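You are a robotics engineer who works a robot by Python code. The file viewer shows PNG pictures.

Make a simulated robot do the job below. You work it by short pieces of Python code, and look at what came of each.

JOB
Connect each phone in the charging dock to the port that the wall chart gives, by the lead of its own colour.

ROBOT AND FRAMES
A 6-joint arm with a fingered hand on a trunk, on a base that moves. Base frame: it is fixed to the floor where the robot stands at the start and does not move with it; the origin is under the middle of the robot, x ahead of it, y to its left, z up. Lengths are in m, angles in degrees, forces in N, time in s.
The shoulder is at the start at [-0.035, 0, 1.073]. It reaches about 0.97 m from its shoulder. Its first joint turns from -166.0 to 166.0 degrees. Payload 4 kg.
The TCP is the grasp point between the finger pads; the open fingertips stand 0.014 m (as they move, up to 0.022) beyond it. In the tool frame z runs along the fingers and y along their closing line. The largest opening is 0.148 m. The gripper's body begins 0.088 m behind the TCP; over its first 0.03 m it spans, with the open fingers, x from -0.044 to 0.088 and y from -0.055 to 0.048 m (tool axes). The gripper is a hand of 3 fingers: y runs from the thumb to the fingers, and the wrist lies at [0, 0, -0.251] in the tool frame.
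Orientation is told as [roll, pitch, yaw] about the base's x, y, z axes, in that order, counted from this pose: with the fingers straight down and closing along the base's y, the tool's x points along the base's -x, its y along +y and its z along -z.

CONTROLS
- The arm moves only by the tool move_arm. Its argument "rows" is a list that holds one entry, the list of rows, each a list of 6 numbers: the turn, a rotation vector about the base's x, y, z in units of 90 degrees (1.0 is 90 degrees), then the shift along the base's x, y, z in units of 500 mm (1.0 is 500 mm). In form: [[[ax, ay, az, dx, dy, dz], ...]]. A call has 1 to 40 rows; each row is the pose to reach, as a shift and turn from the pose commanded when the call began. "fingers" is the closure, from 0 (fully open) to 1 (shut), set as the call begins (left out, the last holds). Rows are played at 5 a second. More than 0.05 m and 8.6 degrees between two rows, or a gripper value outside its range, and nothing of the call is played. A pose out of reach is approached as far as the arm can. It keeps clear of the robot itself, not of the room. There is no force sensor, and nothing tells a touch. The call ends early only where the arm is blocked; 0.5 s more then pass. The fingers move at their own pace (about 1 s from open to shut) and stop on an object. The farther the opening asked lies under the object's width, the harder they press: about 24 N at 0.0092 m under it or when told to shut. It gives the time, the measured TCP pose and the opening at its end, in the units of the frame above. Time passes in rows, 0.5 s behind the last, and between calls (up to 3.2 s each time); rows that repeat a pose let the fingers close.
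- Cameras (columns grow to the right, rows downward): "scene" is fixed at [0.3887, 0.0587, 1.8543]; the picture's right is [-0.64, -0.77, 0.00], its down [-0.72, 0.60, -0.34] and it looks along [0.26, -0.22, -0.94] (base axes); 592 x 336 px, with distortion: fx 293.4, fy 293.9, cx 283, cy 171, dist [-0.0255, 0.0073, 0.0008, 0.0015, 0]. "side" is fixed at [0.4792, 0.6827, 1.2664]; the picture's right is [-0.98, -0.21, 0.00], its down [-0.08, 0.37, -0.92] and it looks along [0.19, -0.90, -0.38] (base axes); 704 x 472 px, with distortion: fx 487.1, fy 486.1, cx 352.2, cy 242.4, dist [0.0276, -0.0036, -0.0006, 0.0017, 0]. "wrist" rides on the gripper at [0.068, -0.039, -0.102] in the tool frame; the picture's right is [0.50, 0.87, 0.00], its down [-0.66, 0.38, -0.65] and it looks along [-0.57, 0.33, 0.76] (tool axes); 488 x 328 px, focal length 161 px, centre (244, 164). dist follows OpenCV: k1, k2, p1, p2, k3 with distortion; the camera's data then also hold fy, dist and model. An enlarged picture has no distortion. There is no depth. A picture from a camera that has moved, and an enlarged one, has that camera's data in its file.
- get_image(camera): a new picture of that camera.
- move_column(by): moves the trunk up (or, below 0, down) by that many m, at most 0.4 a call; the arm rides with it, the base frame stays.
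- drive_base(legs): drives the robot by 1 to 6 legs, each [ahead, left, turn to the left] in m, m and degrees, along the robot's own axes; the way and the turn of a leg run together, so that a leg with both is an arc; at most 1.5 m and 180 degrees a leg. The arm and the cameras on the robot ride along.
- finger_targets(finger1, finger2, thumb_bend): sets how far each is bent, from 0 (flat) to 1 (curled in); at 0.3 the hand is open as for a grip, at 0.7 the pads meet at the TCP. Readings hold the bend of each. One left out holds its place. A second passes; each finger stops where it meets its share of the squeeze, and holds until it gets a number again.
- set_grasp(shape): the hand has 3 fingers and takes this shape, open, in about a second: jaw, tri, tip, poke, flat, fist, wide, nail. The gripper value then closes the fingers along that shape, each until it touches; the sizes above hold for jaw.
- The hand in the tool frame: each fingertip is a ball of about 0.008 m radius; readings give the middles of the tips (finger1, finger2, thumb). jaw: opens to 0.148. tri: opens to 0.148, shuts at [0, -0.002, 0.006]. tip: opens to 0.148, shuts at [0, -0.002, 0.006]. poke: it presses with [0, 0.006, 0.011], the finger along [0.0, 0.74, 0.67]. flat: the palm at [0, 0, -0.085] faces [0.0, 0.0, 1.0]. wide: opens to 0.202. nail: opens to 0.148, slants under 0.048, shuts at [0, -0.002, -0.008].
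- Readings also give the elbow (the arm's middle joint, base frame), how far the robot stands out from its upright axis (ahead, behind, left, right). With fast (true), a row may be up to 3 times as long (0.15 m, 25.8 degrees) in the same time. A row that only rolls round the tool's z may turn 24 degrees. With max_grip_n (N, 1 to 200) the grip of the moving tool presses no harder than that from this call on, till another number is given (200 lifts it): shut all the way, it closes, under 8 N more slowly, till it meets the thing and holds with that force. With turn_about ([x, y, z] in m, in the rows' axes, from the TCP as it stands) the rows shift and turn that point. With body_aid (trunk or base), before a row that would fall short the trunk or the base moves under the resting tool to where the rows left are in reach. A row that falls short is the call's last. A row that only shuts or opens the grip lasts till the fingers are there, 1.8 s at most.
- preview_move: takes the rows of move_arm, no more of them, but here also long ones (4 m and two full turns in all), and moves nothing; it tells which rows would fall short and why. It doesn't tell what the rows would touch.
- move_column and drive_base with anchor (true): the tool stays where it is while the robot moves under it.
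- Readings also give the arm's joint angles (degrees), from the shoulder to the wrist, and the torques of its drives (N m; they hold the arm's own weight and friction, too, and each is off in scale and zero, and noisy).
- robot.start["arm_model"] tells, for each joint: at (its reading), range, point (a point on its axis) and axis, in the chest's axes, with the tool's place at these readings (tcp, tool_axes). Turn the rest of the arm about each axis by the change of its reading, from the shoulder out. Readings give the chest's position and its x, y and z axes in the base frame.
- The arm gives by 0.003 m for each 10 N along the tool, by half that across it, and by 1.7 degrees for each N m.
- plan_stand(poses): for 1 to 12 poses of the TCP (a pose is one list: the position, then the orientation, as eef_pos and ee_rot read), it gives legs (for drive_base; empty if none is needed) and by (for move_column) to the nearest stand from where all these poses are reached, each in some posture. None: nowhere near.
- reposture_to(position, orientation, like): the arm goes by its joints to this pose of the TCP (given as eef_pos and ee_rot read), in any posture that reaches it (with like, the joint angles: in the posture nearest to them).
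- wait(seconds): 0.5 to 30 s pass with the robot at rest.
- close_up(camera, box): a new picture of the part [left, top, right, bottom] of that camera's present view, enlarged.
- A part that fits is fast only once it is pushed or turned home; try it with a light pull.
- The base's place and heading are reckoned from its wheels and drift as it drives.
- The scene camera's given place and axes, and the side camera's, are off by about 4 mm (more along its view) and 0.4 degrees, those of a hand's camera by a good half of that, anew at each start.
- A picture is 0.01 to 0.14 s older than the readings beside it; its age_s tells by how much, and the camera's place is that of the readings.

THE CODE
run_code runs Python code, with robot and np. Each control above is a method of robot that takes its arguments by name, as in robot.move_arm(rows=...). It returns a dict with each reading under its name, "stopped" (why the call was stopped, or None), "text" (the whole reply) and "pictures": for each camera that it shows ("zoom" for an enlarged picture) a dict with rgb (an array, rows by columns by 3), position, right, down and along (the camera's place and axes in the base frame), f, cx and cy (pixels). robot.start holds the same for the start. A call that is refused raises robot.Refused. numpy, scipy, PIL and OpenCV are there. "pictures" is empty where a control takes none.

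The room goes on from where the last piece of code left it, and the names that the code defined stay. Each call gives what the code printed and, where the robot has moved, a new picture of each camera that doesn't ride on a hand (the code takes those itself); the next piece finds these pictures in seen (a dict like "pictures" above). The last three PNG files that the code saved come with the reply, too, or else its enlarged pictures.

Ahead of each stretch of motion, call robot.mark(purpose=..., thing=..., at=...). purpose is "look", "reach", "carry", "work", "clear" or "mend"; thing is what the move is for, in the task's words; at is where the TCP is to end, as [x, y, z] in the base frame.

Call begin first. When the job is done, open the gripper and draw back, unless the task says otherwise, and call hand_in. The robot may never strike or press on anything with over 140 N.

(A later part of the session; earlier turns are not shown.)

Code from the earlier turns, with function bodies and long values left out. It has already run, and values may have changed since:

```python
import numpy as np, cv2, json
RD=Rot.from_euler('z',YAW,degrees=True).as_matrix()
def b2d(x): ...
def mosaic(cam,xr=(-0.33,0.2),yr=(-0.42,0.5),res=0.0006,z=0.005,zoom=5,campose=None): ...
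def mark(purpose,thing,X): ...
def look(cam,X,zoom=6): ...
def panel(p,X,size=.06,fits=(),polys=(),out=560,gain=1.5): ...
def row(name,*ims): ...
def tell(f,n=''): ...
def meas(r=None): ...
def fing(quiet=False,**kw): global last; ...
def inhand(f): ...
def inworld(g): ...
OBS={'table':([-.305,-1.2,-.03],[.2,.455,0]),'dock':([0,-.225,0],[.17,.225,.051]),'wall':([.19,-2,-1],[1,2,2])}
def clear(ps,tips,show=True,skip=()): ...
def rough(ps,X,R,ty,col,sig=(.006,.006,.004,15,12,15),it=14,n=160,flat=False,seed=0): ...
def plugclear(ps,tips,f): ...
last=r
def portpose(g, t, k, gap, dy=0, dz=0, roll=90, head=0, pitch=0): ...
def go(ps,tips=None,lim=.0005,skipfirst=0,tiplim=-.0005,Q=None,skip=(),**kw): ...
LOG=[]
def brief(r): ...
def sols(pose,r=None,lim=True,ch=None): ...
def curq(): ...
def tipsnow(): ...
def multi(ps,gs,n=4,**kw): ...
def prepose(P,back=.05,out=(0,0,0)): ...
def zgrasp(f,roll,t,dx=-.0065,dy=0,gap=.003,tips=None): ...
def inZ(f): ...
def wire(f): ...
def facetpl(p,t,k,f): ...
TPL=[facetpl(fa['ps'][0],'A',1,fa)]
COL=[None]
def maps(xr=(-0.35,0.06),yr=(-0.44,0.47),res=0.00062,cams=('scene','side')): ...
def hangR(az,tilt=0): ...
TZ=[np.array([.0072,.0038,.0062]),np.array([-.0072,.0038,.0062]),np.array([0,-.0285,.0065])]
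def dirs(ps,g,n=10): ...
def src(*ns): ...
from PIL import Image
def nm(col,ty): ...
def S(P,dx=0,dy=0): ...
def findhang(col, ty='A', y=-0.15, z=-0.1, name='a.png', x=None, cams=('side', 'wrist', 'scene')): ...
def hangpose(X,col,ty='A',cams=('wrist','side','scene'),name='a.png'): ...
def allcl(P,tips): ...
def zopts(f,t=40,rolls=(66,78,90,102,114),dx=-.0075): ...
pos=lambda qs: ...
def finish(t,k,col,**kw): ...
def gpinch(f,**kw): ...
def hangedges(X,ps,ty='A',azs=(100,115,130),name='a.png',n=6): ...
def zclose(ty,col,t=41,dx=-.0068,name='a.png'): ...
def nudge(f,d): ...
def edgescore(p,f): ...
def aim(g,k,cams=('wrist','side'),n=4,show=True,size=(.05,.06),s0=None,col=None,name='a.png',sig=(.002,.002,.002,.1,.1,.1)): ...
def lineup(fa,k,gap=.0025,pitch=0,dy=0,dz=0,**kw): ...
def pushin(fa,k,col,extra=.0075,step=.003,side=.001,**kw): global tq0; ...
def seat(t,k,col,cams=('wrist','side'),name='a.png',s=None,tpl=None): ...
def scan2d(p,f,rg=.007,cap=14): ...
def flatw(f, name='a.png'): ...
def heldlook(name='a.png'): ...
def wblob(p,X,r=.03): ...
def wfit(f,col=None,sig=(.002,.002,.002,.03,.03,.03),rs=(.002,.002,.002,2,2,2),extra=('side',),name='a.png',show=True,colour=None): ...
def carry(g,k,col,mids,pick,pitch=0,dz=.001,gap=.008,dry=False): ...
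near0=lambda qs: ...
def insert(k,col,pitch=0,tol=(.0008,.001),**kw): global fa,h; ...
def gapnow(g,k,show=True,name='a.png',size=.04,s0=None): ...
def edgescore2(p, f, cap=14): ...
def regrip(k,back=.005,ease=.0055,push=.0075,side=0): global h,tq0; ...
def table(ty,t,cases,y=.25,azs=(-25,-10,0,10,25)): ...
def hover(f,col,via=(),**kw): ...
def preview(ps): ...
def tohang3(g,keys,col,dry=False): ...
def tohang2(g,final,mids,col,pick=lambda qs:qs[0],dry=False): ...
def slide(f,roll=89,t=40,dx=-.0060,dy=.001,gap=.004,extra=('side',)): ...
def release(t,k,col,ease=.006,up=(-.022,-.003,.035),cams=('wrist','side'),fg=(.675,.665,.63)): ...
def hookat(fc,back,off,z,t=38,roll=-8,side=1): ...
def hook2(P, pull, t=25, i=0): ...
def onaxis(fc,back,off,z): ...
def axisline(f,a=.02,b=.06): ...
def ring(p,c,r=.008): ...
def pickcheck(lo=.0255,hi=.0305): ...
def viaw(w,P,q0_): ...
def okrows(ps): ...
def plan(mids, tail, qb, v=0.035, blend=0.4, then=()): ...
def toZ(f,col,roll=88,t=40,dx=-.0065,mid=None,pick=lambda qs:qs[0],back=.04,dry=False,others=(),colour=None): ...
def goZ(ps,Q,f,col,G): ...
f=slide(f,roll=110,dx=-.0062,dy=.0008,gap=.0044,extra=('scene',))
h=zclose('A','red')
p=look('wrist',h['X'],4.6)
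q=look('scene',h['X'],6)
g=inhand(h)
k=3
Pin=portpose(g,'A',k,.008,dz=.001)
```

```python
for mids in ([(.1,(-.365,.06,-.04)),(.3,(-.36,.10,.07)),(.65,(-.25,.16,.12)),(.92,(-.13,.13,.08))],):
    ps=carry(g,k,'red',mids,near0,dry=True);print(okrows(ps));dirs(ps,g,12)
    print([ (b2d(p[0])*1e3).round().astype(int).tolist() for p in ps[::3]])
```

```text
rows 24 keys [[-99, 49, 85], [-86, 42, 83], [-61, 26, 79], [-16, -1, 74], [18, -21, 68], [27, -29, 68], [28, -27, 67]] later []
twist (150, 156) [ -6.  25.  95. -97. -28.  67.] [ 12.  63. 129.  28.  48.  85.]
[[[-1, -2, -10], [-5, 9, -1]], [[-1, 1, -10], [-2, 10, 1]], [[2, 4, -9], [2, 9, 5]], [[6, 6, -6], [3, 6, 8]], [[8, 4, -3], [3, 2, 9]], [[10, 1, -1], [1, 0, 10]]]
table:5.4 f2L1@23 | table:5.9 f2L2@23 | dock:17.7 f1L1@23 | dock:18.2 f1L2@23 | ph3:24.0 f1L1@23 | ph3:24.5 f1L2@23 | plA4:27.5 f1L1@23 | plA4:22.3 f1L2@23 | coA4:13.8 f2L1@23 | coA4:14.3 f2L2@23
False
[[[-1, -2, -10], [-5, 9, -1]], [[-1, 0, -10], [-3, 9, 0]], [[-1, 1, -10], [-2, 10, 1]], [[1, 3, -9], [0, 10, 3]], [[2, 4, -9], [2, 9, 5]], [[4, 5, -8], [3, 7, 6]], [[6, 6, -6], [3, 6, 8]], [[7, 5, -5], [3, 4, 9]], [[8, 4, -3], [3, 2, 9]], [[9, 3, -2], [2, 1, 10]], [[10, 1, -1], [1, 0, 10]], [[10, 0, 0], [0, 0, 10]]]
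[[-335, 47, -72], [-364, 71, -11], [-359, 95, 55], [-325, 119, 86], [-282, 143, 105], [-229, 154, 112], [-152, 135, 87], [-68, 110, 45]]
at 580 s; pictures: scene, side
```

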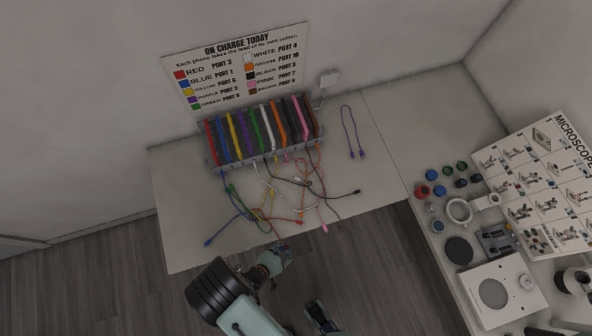

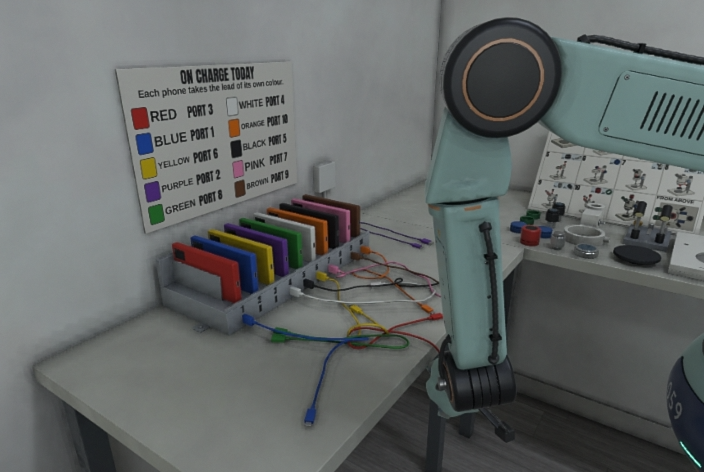

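```python
def carry2(g,k,col,mids,pick,pitch=0,dz=.001,gap=.008,dry=False,lift=None):
    Pin=portpose(g,g['ty'],k,gap,dz=dz,pitch=pitch);qb=pick(sols(Pin))
    lift=lift if lift is not None else (.014 if g['ty']=='A' else .004)
    ps,Q=plan(mids,[(Pin[0]+RD@np.array([-.02,0,lift]),Pin[1]),Pin],qb)
    if dry: dirs(ps,g,8);clear(ps,tipsnow());return ps
    mark('carry',nm(col,g['ty']),Pin[0]);go(ps,Q=Q,lim=-.001,tiplim=-.001);COL[0]=col
    f=aim(inworld(g),k);inZ(inworld(f['g']));TPL[0]=facetpl(f['ps'][0],g['ty'],k,f);return f
mids=[(.1,(-.365,.06,-.04)),(.3,(-.36,.10,.07)),(.65,(-.25,.16,.12)),(.92,(-.13,.13,.08))]
preview(ps)
ps=carry2(g,k,'red',mids,near0,dry=True);Image.new('RGB',(8,8)).save('a.png')
```

```text
would fall short: row 16 (row 16: the arm can't take that pose from this posture; short by 0.02 m and 7.0 degrees; another posture of the arm reaches the last pose; with body_aid the robot looks for a place from which the rows are in reach)
fingertips at the last pose, as now bent (base frame): [[0.762, -0.088, 0.83], [0.752, -0.085, 0.819], [0.764, -0.07, 0.821]]
rows 26 variant 0 7.2 from [-99.  49.  85.] to [ 28. -27.  67.] twist (150, 156) q3 129.0
[[[-1, -2, -10], [-5, 8, -1]], [[-1, 0, -10], [-3, 10, 1]], [[0, 3, -10], [0, 10, 3]], [[2, 5, -9], [2, 8, 5]], [[5, 6, -7], [3, 6, 7]], [[7, 5, -5], [3, 4, 9]], [[9, 4, -3], [3, 2, 10]], [[10, 2, -1], [1, 0, 10]], [[10, 0, 0], [0, 0, 10]]]
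table:5.4 f2L1@25 | table:5.9 f2L2@25 | dock:17.7 f1L1@25 | dock:18.2 f1L2@25 | ph3:24.0 f1L1@25 | ph3:24.5 f1L2@25 | plA4:27.5 f1L1@25 | plA4:22.3 f1L2@25 | coA4:13.8 f2L1@25 | coA4:14.3 f2L2@25
at 580 s; pictures: scene, side, a.png
```

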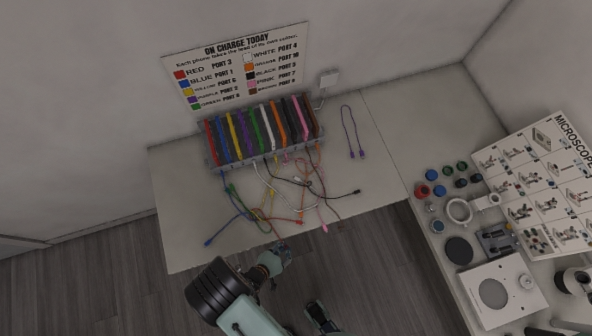

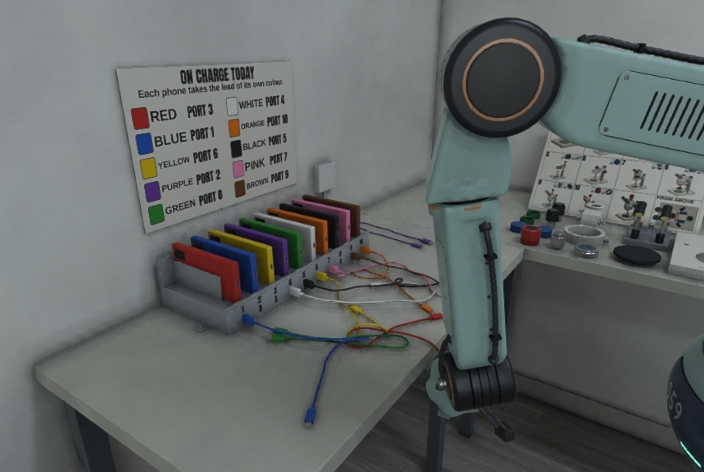

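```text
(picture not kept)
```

```python
fa=carry2(g,k,'red',mids,near0)
```

```text
rows 26 variant 0 7.2 from [-99.  49.  85.] to [ 28. -27.  67.] twist (150, 156) q3 129.0
table:5.4 f2L1@25 | table:5.9 f2L2@25 | dock:17.7 f1L1@25 | dock:18.2 f1L2@25 | ph3:24.0 f1L1@25 | ph3:24.5 f1L2@25 | plA4:27.5 f1L1@25 | plA4:22.3 f1L2@25 | coA4:13.8 f2L1@25 | coA4:14.3 f2L2@25
t 585.5  D [-39.  105.1  26.6] read-cmd [0.3 2.1 0.3] bend [0.68, 0.72, 0.76] tips [[11.7, 2.8, 7.3], [-8.2, -8.6, 3.7], [0.6, 3.5, 0.8]] F [-0.9  0.9 -2.8]
  wrist-only inl 0.26, along ray 1.0 score 2.6 (median 2.1)
 pos mm [-25.7 106.4  18.8] head,pitch,roll [-1.9  2.5 89.1] sd [0.43 0.6  0.49 1.54 1.54 1.82] inl 0.27/97
tip-port [-5.24  0.61  1.72] shift [1.6 1.9 0. ] rim 0.22/72
balls f1,f2,th in plug [[2.1, 12.0, 1.8], [-14.7, -1.2, -7.4], [-10.3, 8.6, 3.4]] wrist dir [-0.72  0.69 -0.06]
at 586 s; pictures: scene, side, a.png
```

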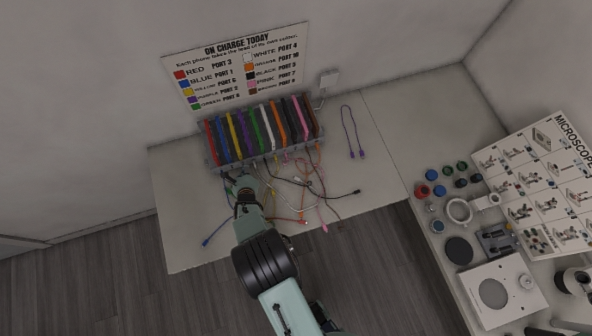

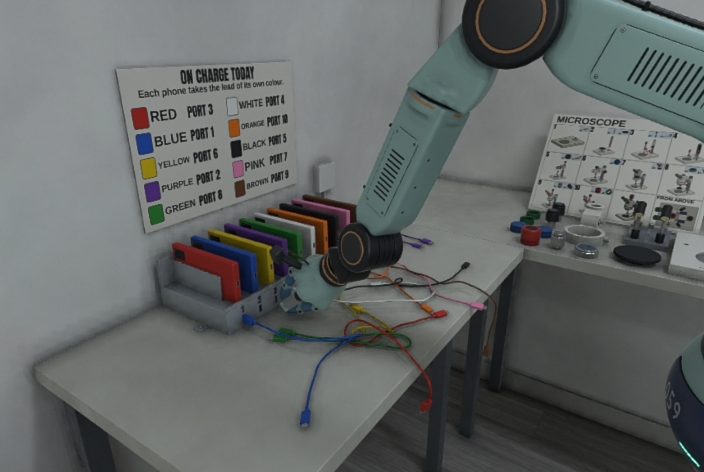

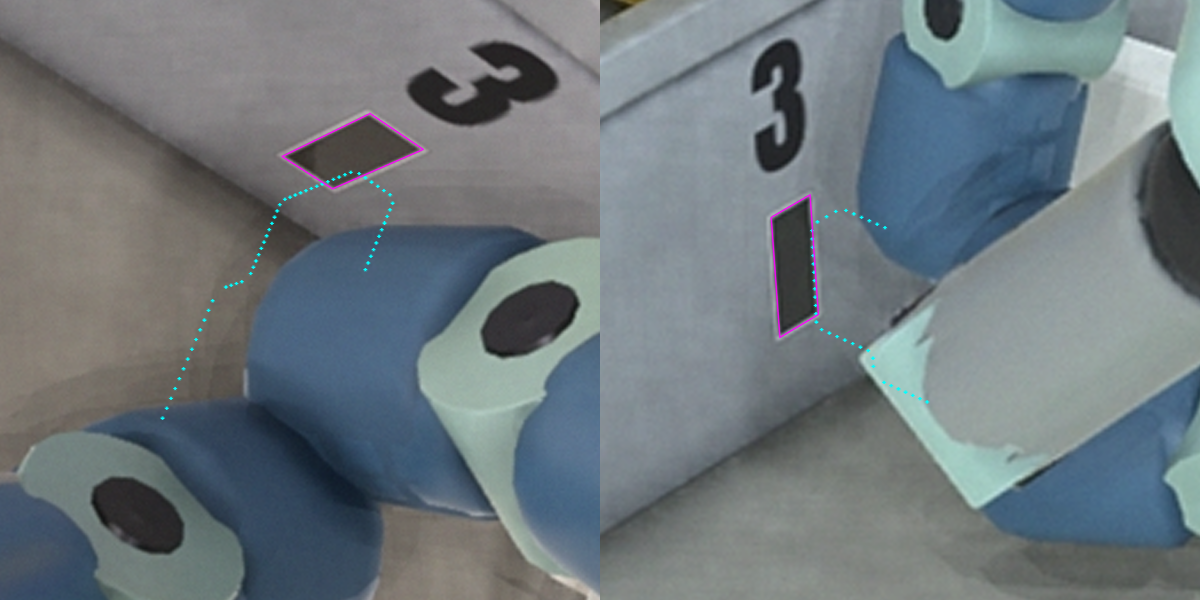

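```python
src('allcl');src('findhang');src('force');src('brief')
Rg=h['R']@g['R'].T;Xg=h['X']-Rg@g['X'];print(b2d(Xg),b2d(Xg-Rg[:,2]*.251),(RD.T@Rg).T.round(2))
print(allcl((Xg,Rg),[[0.0085, 0.0089, 0.0068], [-0.0072, 0.0084, 0.0064], [-0.0002, -0.0107, 0.0064]]),allcl((Xg,Rg),TZ))
print({k:[np.round(a,3).tolist() for a in v] for k,v in OBS.items() if not k.startswith(('ph','pl','co'))})
print(b2d(h['X']),(RD.T@h['R']).T.round(2),b2d(f['X']),(RD.T@f['R']).T.round(2))
Xh=findhang('red','A',.04,-.086)
```

```text
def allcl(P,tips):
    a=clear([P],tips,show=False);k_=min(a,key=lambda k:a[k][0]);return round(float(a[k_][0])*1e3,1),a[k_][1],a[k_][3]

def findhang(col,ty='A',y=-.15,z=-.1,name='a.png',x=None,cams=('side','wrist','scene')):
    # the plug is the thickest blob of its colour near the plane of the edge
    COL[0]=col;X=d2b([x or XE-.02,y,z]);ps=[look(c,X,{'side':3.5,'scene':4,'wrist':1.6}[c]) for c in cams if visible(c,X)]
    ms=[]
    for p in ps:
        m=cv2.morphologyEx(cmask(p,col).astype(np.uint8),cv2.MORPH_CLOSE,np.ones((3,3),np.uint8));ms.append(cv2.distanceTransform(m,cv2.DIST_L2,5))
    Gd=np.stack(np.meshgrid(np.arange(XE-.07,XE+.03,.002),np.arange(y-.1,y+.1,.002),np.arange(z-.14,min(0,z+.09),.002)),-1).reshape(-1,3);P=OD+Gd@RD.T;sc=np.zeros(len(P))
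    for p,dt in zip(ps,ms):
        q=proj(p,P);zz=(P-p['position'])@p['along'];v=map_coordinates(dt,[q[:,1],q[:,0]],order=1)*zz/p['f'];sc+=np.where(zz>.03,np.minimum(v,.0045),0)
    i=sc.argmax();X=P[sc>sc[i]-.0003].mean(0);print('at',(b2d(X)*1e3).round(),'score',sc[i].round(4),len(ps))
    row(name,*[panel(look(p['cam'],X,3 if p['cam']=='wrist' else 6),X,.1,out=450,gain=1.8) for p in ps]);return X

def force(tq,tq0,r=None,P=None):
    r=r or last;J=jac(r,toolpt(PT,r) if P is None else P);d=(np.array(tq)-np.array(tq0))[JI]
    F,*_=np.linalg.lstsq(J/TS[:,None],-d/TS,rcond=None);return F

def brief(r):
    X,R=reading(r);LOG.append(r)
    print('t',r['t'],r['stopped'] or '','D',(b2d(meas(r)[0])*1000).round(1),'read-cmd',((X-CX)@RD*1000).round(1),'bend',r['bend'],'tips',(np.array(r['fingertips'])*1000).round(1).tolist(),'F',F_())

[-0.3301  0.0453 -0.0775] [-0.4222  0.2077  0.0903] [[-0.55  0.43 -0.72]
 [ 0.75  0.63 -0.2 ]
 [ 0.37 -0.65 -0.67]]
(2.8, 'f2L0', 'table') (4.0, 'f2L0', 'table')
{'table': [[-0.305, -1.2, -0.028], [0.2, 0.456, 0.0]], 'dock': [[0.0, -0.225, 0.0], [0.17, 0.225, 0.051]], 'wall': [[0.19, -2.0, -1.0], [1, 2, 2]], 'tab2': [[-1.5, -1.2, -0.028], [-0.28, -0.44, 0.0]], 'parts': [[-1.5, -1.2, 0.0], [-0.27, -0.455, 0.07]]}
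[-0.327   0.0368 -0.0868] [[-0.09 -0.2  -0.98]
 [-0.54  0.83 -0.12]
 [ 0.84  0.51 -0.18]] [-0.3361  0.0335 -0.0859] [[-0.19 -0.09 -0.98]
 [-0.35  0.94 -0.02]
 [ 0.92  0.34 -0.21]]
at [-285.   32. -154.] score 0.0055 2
at 586 s; pictures: a.png
```

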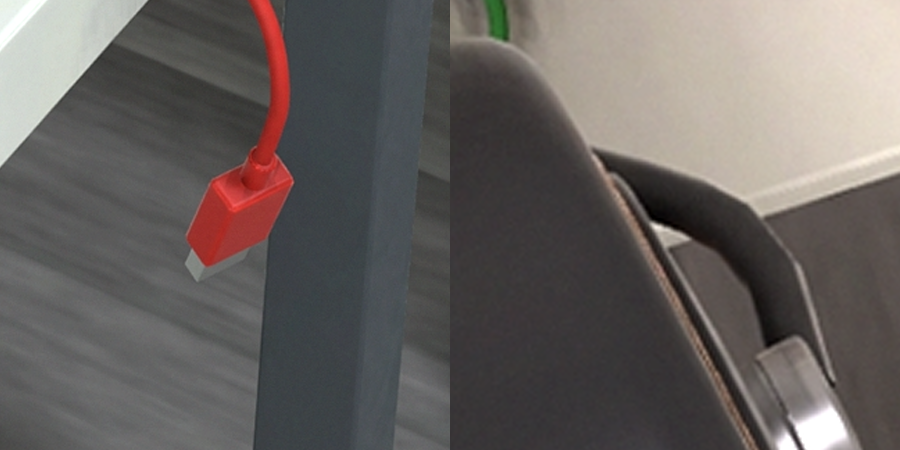

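```python
for r in LOG[-5:]:
    print(r['t'],(b2d(meas(r)[0])*1e3).round(1),r['bend'])
p=look('side',Xh,6);COL[0]='red'
cs=[]
u=Xh-p['position'];u/=np.linalg.norm(u)
for s_ in (-.06,-.04,-.02,0):
    for az in (180,225,270,315):
        cs.append(rough([p],Xh+u*s_,hangR(az),'A','red',(.002,.002,.002,25,25,22),it=10,n=120))
cs.sort(key=lambda c:-c['n'])
for c in cs[:8]: print(c['n'],(b2d(c['X'])*1e3).round(),(RD.T@c['R']).T[:2].round(2).tolist())
f=multi([p],cs[:4],n=5,off=.0015);tell(f);print((RD.T@f['R']).T.round(2))
row('a.png',panel(p,f['X'],.07,[f],out=600),panel(look('side',Xh,2.5),f['X'],.3,[f],out=600))
```

```text
563.9 [-183.3   45.4   15.7] [0.74, 0.71, 0.59]
567.0 [-352.7    7.8  -67.1] [0.74, 0.71, 0.6]
576.2 [-343.6   74.5  -52.4] [0.7, 0.7, 0.59]
579.7 [-330.1   45.3  -77.5] [0.68, 0.69, 0.7]
585.5 [-39.  105.1  26.6] [0.68, 0.72, 0.76]
code412:8: UserWarning: Gimbal lock detected. Setting third angle to zero since it is not possible to uniquely determine all angles.
  cs.append(rough([p],Xh+u*s_,hangR(az),'A','red',(.002,.002,.002,25,25,22),it=10,n=120))
1546 [-287.   29. -151.] [[0.31, -0.08, -0.95], [-0.4, -0.92, -0.05]]
1543 [-287.   29. -151.] [[0.31, -0.06, -0.95], [-0.39, -0.92, -0.06]]
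1512 [-287.   29. -151.] [[0.3, -0.0, -0.95], [-0.38, -0.92, -0.12]]
1496 [-293.   43. -138.] [[0.31, -0.1, -0.95], [-0.38, -0.92, -0.03]]
1494 [-293.   42. -138.] [[0.31, -0.11, -0.94], [-0.39, -0.92, -0.02]]
1459 [-293.   43. -138.] [[0.31, -0.06, -0.95], [-0.36, -0.93, -0.06]]
1429 [-299.   56. -125.] [[0.31, -0.15, -0.94], [-0.39, -0.92, 0.02]]
1426 [-299.   56. -125.] [[0.32, -0.12, -0.94], [-0.37, -0.93, -0.01]]
 pos mm [-292.6   43.2 -138.4] head,pitch,roll [ -22.   -71.1 -175.6] sd [1.59 1.01 0.7  1.2  0.47 0.69] inl 0.54/79
[[ 0.3  -0.12 -0.95]
 [-0.44 -0.9  -0.02]
 [-0.85  0.42 -0.32]]
at 586 s; pictures: a.png
```

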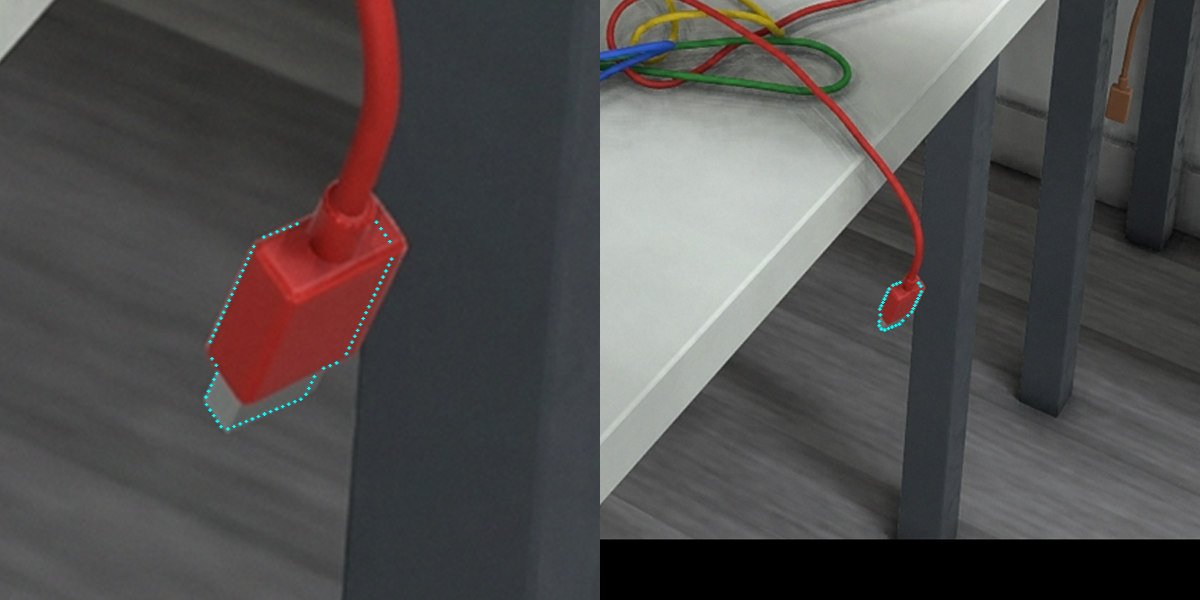

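```python
fs=[]
for s_ in (-.03,-.06,-.09,-.12,-.15):
    c=rough([p],f['X']+u*s_,f['R'],'A','red',(.001,.001,.001,8,8,10),it=8,n=100)
    try:
        ff=multi([p],[c,dict(f,X=f['X']+u*s_)],n=4,off=.001,sig=(.002,.002,.002,.2,.2,.2));fs.append(ff);print(s_,(b2d(ff['X'])*1e3).round(),round(ff['inl'],2),ff['n'],(RD.T@ff['R']).T[:2].round(2).tolist())
    except Exception as e: print(e)
row('a.png',*[panel(p,ff['X'],.05,[ff],out=330) for ff in fs])
Image.fromarray(mosaic('side',xr=(-.36,-.1),yr=(-.15,.25),res=.0005)).save('b.png')
```

```text
-0.03 [-302.   64. -119.] 0.61 75 [[0.31, -0.15, -0.94], [-0.5, -0.87, -0.02]]
-0.06 [-312.   85.  -99.] 0.74 77 [[0.31, -0.17, -0.93], [-0.45, -0.89, 0.01]]
-0.09 [-321.  105.  -80.] 0.84 73 [[0.31, -0.2, -0.93], [-0.41, -0.91, 0.06]]
-0.12 [-330.  126.  -61.] 0.71 77 [[0.31, -0.22, -0.93], [-0.37, -0.92, 0.09]]
-0.15 [-340.  147.  -40.] 0.56 79 [[0.32, -0.2, -0.93], [-0.32, -0.94, 0.09]]
at 586 s; pictures: a.png, b.png
```

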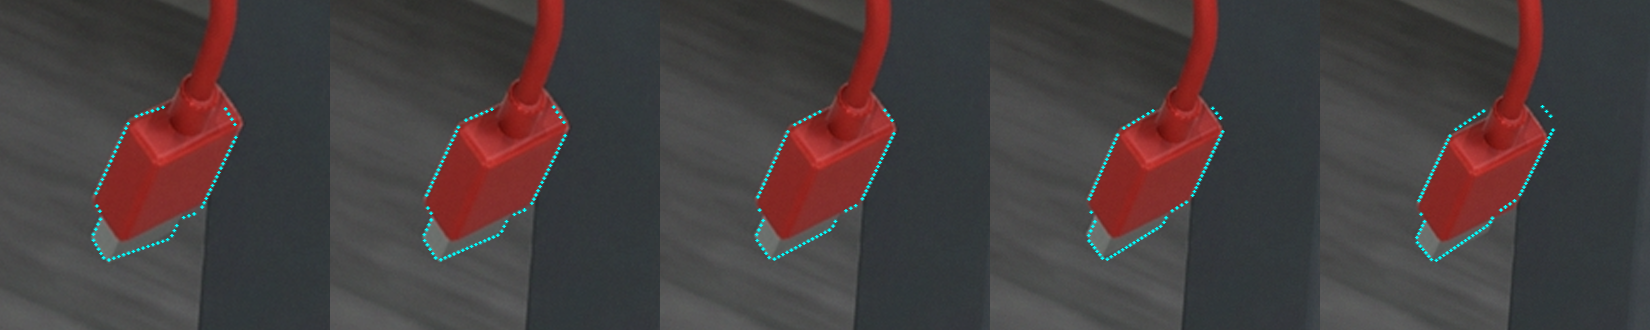

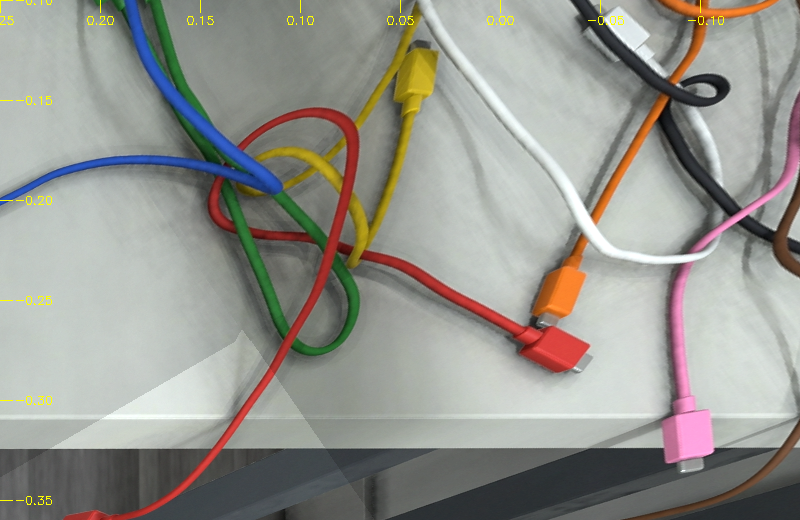

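```python
f=fs[2];zopts(f,40);print(curq().round());print(TZ)
```

```text
0 66 (17.3, 'f3L1', 'table') [[25, 77, 132, 153, 90, 50], [25, 77, 132, -27, -90, -130]] wrist [-0.53  0.02  0.06]
0 78 (9.8, 'f3L1', 'table') [[31, 72, 131, 141, 78, 44], [31, 72, 131, -39, -78, -136]] wrist [-0.5  -0.01  0.07]
0 90 (0.6, 'f3L0', 'table') [[35, 68, 128, 130, 66, 43], [35, 68, 128, -50, -66, -137]] wrist [-0.47 -0.03  0.09]
[ 12.  56.  96.  28. -28.  67.]
[array([0.0072, 0.0038, 0.0062]), array([-0.0072,  0.0038,  0.0062]), array([ 0.    , -0.0285,  0.0065])]
at 586 s; pictures: none, as the robot has not moved
```

```python
G=zgrasp(f,74,40,dx=-.0065,gap=.005,tips=TZ);Pp=prepose(G,.05);print(b2d(G[0]),b2d(Pp[0]),S(Pp))
qb=pos(sols(Pp))
mids=[(.04,(-.08,.105,.06)),(.3,(-.2,.08,.11)),(.7,(-.33,.07,.07))]
ps,Q=plan(mids,[Pp],qb);print(plugclear(ps,TZ,f));clear(ps,TZ);print(Q.min(0).round(),Q.max(0).round());Image.new('RGB',(8,8)).save('a.png')
```

```text
[-0.3366  0.1118 -0.0754] [-0.3711  0.0888 -0.0474] [[37, 72, 139, 139, 84, 39], [37, 72, 139, -41, -84, -141]]
rows 25 variant 0 7.8 from [ 28. -28.  67.] to [139.  84.  39.] twist (140, 150) q3 139.0
(np.float64(0.0213), 'nail2', 23)
table:11.9 f2L1@0 | table:11.1 nail3@0 | dock:25.8 f1L1@0 | dock:26.3 f1L2@0 | coA1:28.7 f3L1@0 | coA1:29.9 f3L2@0 | plA4:29.1 f1L2@0 | coA4:16.0 f2L1@0 | coA4:16.5 f2L2@0
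[ 12.  30.  97.  28. -27.  39.] [ 44.  72. 139. 139.  84.  66.]
at 586 s; pictures: scene, side, a.png
```

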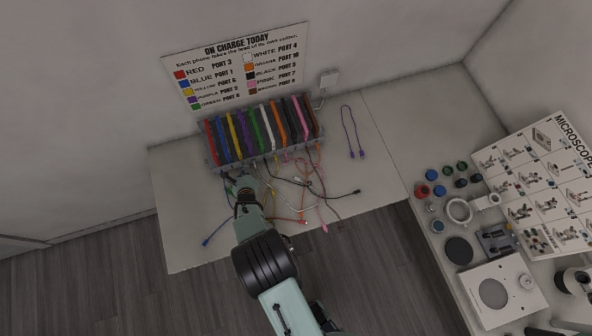

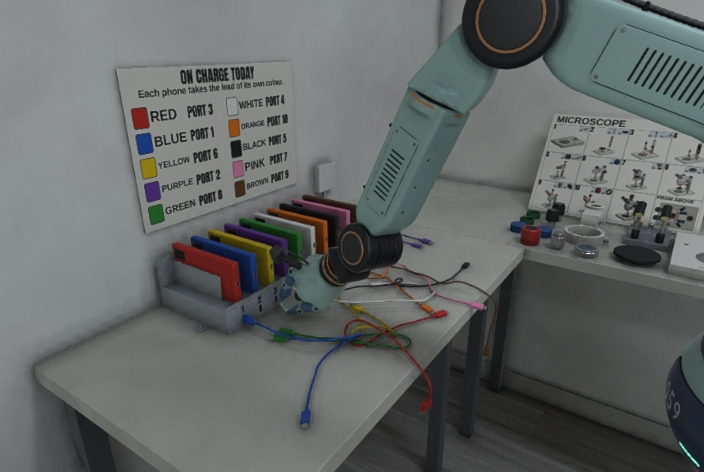

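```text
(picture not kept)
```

```python
mark('mend',nm('red','A'),G[0]);fing(finger1=.70,finger2=.70,thumb_bend=.59);go(ps,tips=TZ,Q=Q)
Xh=findhang('red','A',.11,-.08,name='b.png');f=hangpose(Xh,'red','A')
```

```text
t 586.6  D [-39.  105.1  26.6] read-cmd [0.4 1.7 0.4] bend [0.7, 0.7, 0.59] tips [[7.7, 5.7, 5.9], [-7.0, 4.0, 6.0], [-0.4, -27.1, 5.4]] F [-1.5  0.6 -2.2]
table:11.9 f2L1@0 | table:11.1 nail3@0 | dock:25.8 f1L1@0 | dock:26.3 f1L2@0 | coA1:28.7 f3L1@0 | coA1:29.9 f3L2@0 | plA4:29.1 f1L2@0 | coA4:16.0 f2L1@0 | coA4:16.5 f2L2@0
t 592.0  D [-371.1   88.8  -47.4] read-cmd [1.6 1.5 0.2] bend [0.7, 0.7, 0.59] tips [[7.7, 5.7, 5.9], [-7.0, 4.0, 6.0], [-0.1, -28.0, 5.6]] F [ 19.   10.3 -16.8]
at [-323.  111.  -77.] score 0.0131 3
 pos mm [-323.9  110.9  -76.4] head,pitch,roll [-33.  -68.6 171.9] sd [0.36 0.8  0.08 0.37 0.16 0.42] inl 0.70/196
[[0.5, -0.1, 0.3], [-0.2, -0.1, -0.0]] axes [[0.31, -0.2, -0.93], [-0.43, -0.9, 0.05]]
at 592 s; pictures: scene, side, b.png, a.png
```

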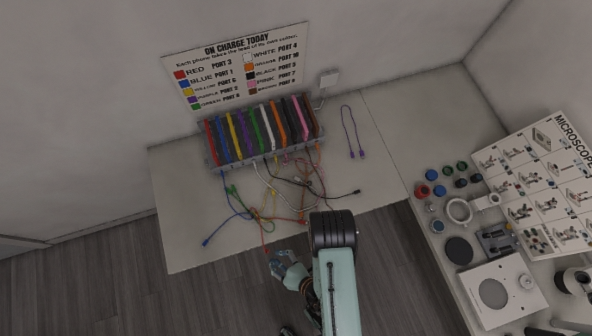

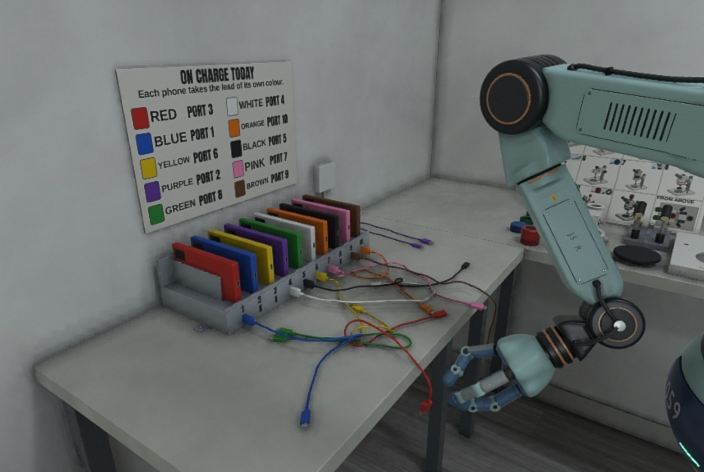

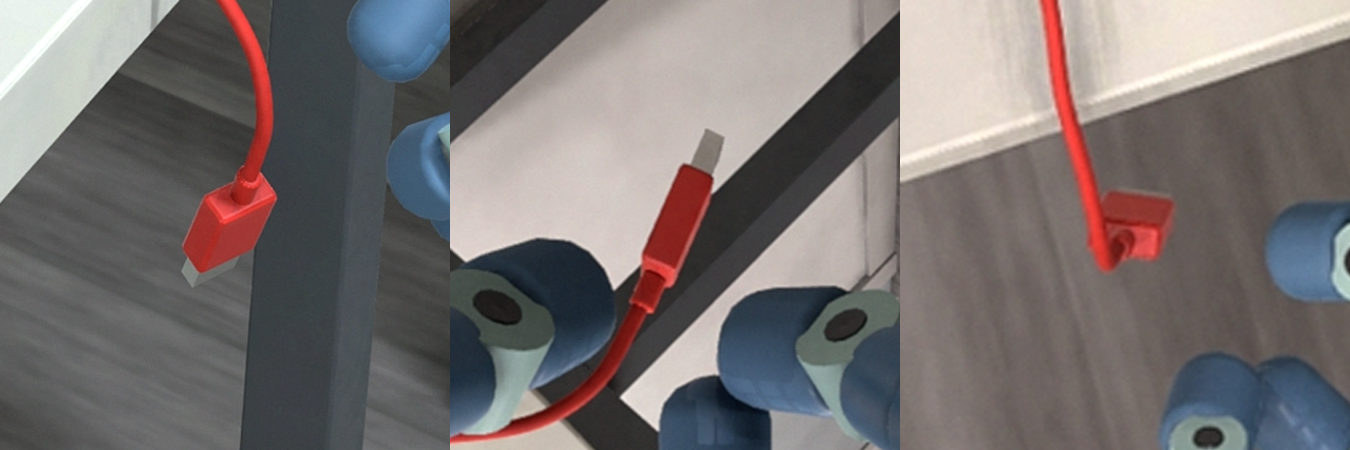

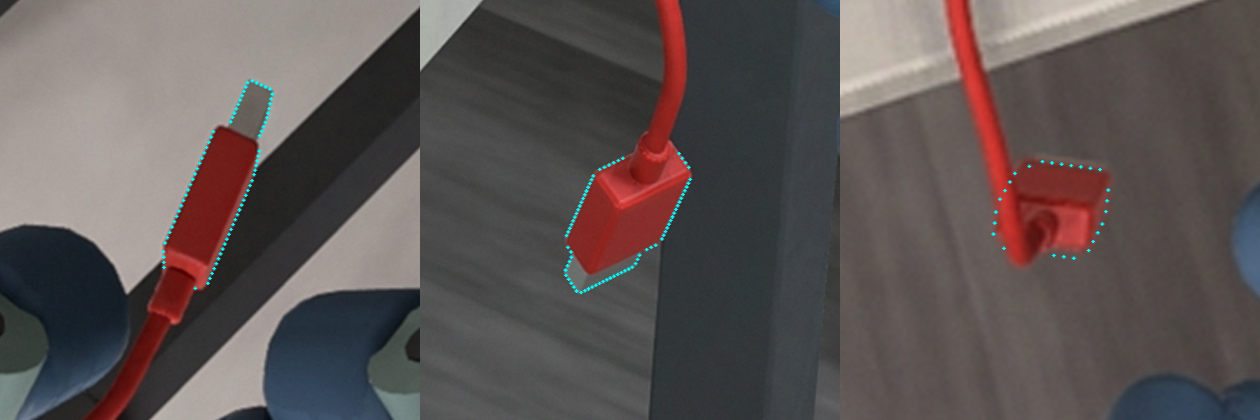

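```python
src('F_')
for r_ in (74,77,80): print(r_,allcl(zgrasp(f,r_,40,dx=-.006,dy=0,gap=.004,tips=TZ),TZ))
mark('mend',nm('red','A'),zgrasp(f,77,40,dx=-.006,dy=0,gap=.004,tips=TZ)[0])
f=slide(f,77,40,dx=-.006,dy=0,extra=('side','scene'));brief(last)
```

```text
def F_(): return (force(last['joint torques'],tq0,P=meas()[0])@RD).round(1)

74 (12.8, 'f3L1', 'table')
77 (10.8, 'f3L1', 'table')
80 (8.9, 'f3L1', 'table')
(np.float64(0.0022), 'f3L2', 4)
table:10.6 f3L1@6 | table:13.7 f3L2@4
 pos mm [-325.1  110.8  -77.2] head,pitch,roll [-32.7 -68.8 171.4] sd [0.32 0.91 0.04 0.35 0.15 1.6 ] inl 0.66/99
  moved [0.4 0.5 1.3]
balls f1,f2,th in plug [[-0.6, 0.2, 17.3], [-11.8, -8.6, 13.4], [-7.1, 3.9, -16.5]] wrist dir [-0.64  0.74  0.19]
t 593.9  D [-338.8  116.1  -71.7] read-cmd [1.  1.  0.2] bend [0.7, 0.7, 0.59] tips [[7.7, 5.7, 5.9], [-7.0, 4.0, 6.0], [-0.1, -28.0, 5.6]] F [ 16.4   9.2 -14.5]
at 594 s; pictures: scene, side, a.png
```

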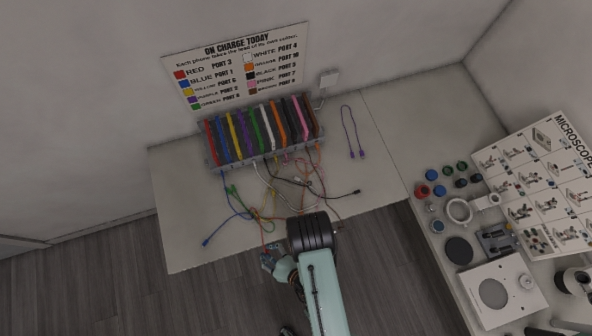

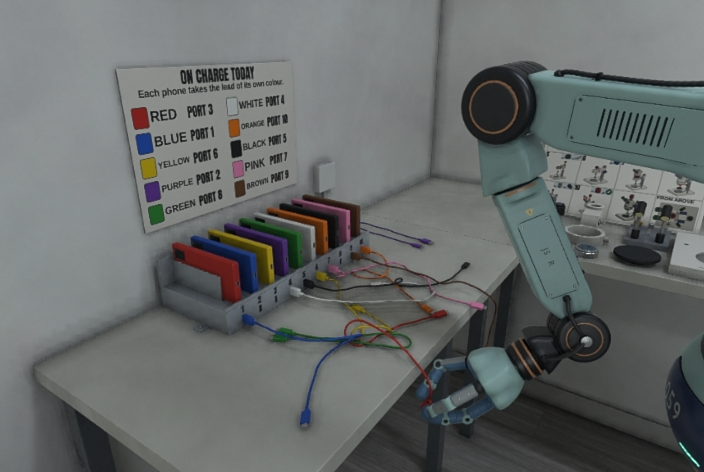

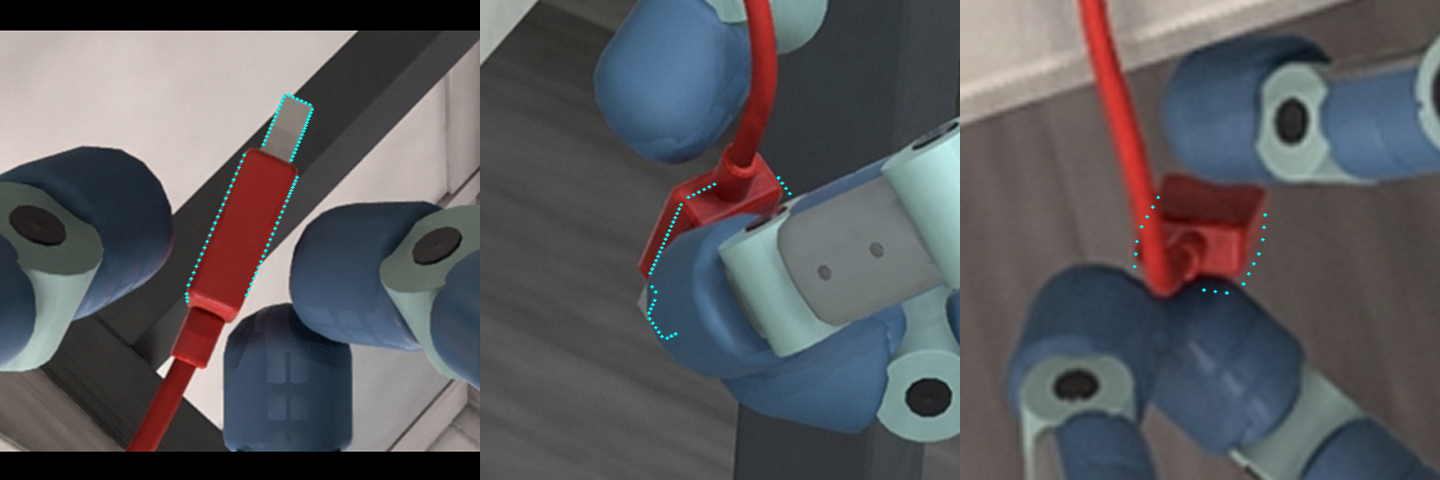

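```python
tq0=last['joint torques'];h=zclose('A','red');p=look('wrist',h['X'],4.6);row('b.png',panel(p,h['X'],.05,[],wire(h),out=560,gain=2),panel(look('scene',h['X'],6),h['X'],.06,[],wire(h),out=560,gain=2))
```

```text
t 595.1  D [-338.8  116.1  -71.7] read-cmd [1.  1.  0.2] bend [0.68, 0.68, 0.7] tips [[6.6, 8.7, 8.2], [-6.7, 9.1, 7.7], [0.4, -9.0, 7.4]] F [-0.3 -0.4 -0.3]
inl 0.83/72
balls f1,f2,th in plug [[-0.4, 3.7, 9.1], [-10.7, -4.7, 9.5], [-4.5, -1.1, -8.6]] wrist dir [-0.66  0.75 -0.09]
at 596 s; pictures: scene, side, a.png, b.png
```

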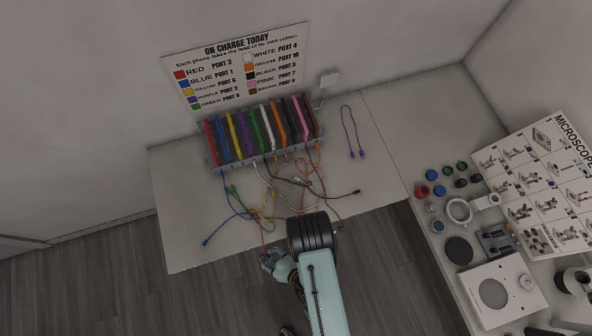

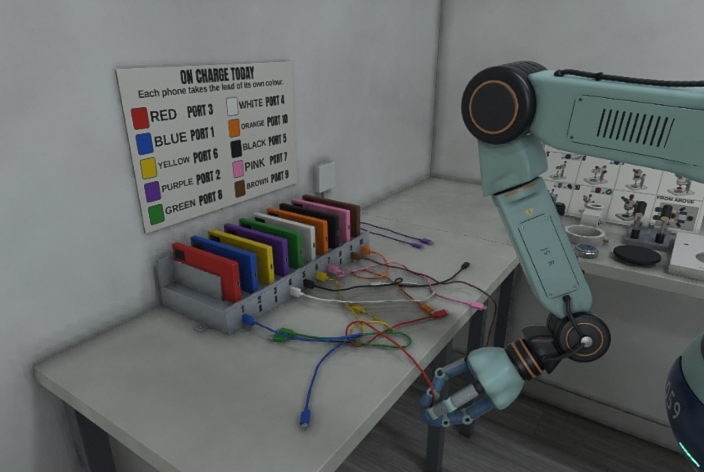

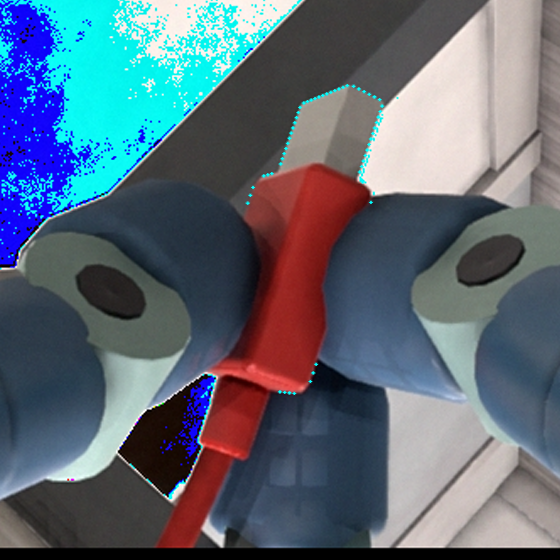

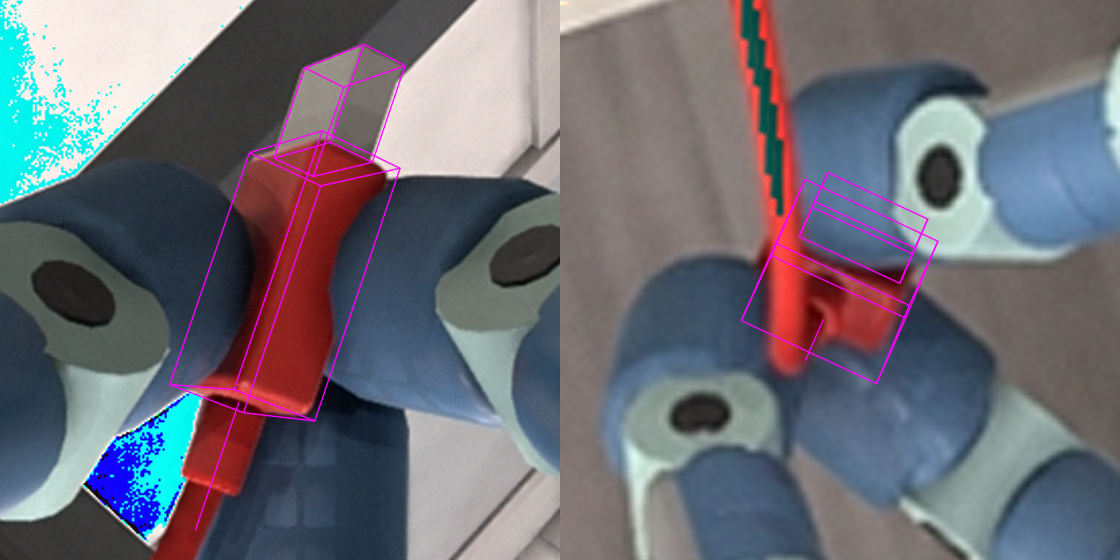

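```python
g=inhand(h);k=3
print(S(portpose(g,'A',k,.008,dz=.001)),curq().round())
mids=[(.06,(-.365,.10,-.035)),(.25,(-.355,.07,.06)),(.6,(-.25,.04,.12)),(.92,(-.13,.085,.085))]
ps=carry2(g,k,'red',mids,near0,dry=True);Image.new('RGB',(8,8)).save('a.png')
```

```text
[[13, 55, 92, -139, 16, -122], [13, 55, 92, 41, -16, 58]] [ 30.  73. 132. 144.  81.  45.]
rows 25 variant 0 7.8 from [144.  81.  45.] to [ 41. -16.  58.] twist (132, 141) q3 142.0
[[[4, -2, -9], [-7, -8, -1]], [[3, -2, -9], [-6, -8, 0]], [[5, -3, -8], [-3, -9, 1]], [[6, -3, -7], [-1, -9, 3]], [[7, -4, -6], [1, -8, 6]], [[9, -3, -4], [2, -6, 8]], [[10, -2, -2], [2, -3, 9]], [[10, 0, -1], [1, -1, 10]], [[10, 0, 0], [0, 0, 10]]]
table:3.2 f2L1@24 | table:3.7 f2L2@24 | dock:15.3 f1L1@24 | dock:15.8 f1L2@24 | ph3:22.0 f1L1@24 | ph3:22.5 f1L2@24 | plA4:21.3 f1L1@24 | plA4:19.8 f1L2@24 | coA4:16.4 f2L1@24 | coA4:16.9 f2L2@24
at 596 s; pictures: scene, side, a.png
```

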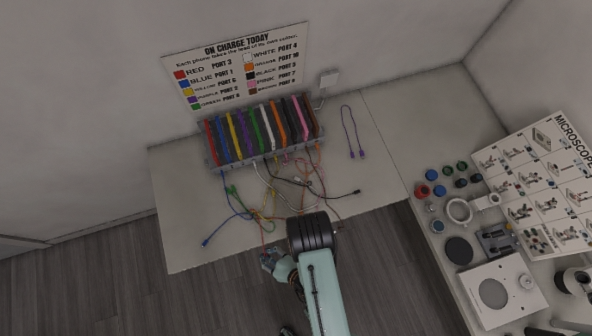

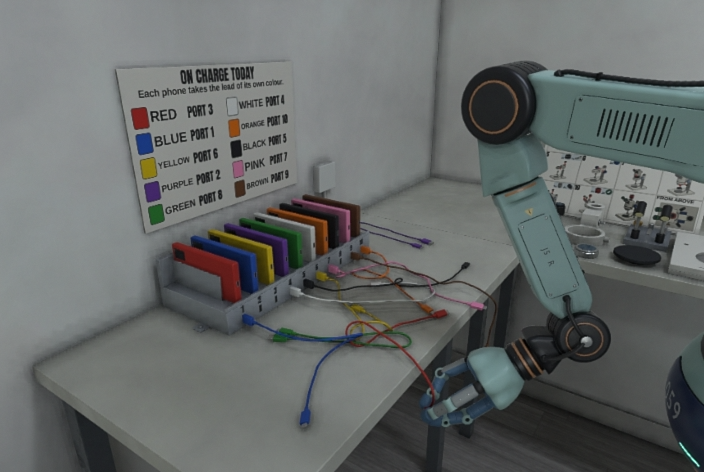

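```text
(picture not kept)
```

```python
fa=carry2(g,k,'red',mids,near0)
```

```text
rows 25 variant 0 7.8 from [144.  81.  45.] to [ 41. -16.  58.] twist (132, 141) q3 142.0
table:3.2 f2L1@24 | table:3.7 f2L2@24 | dock:15.3 f1L1@24 | dock:15.8 f1L2@24 | ph3:22.0 f1L1@24 | ph3:22.5 f1L2@24 | plA4:21.3 f1L1@24 | plA4:19.8 f1L2@24 | coA4:16.4 f2L1@24 | coA4:16.9 f2L2@24
t 602.2  D [-38.7 105.4  23.8] read-cmd [2.  0.6 1.3] bend [0.68, 0.68, 0.7] tips [[6.9, 8.3, 7.6], [-7.0, 7.8, 7.9], [0.0, -9.0, 6.2]] F [-5.5 -1.5 -5.3]
  wrist-only inl 0.72, along ray -1.0 score 2.2 (median 1.3)
 pos mm [-26.8 105.1  20.2] head,pitch,roll [ 1.1  0.5 90.8] sd [0.15 0.38 0.18 0.44 0.3  0.46] inl 0.69/104
tip-port [-6.31  0.42  2.33] shift [2.1 0.2 0.8] rim 0.22/72
balls f1,f2,th in plug [[-0.2, 4.0, 8.4], [-10.5, -5.4, 7.9], [-5.0, -1.0, -8.9]] wrist dir [-0.65  0.75 -0.12]
at 604 s; pictures: scene, side, a.png
```

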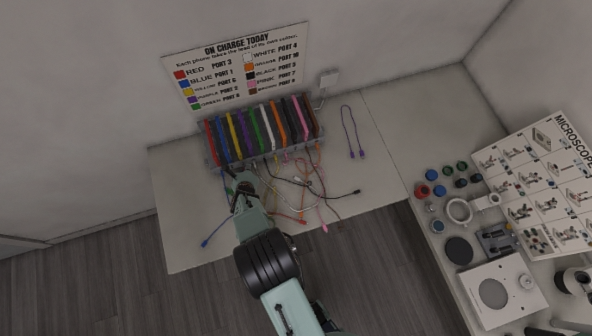

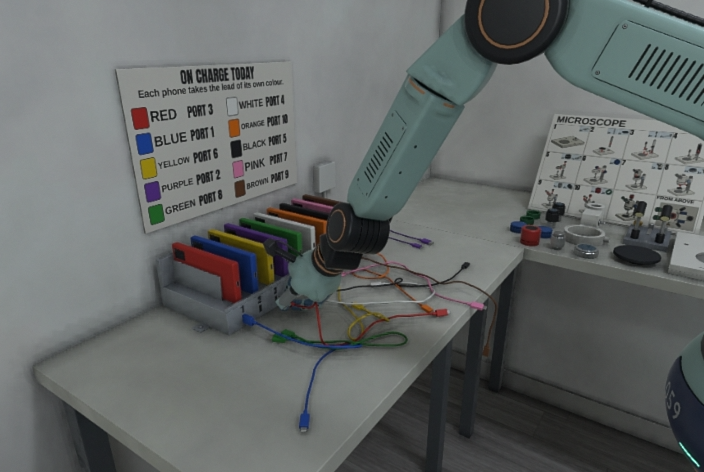

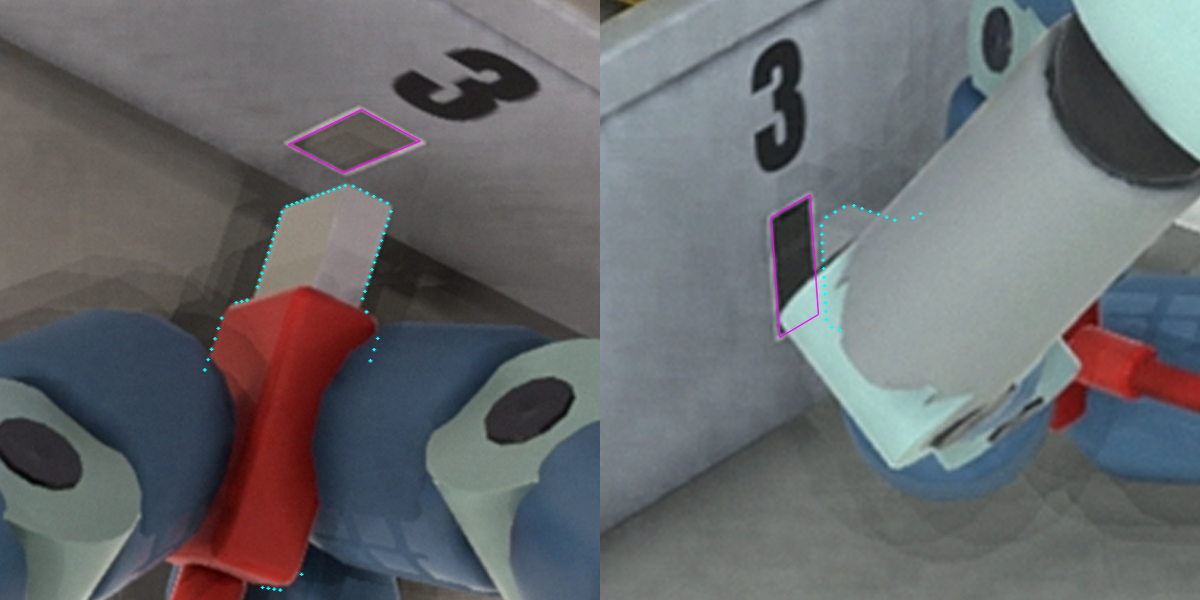

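```python
insert(3,'red')
```

```text
table:1.5 f2L1@0 | table:2.0 f2L2@0 | dock:11.9 f1L1@0 | dock:12.4 f1L2@0 | ph3:18.7 f1L1@0 | ph3:19.2 f1L2@0 | plA4:20.6 f1L1@0 | plA4:19.5 f1L2@0 | coA4:17.0 f2L1@0 | coA4:17.5 f2L2@0
  wrist-only inl 0.74, along ray -1.0 score 2.6 (median 2.2)
 pos mm [-22.8 106.4  18. ] head,pitch,roll [-1.  -2.4 90.5] sd [0.12 0.44 0.2  0.43 0.36 0.73] inl 0.63/103
tip-port [-2.29  0.99 -0.85] shift [2.2 1.4 0.3] rim 0.23/49
not pushed
at 605 s; pictures: scene, side, b.png
```

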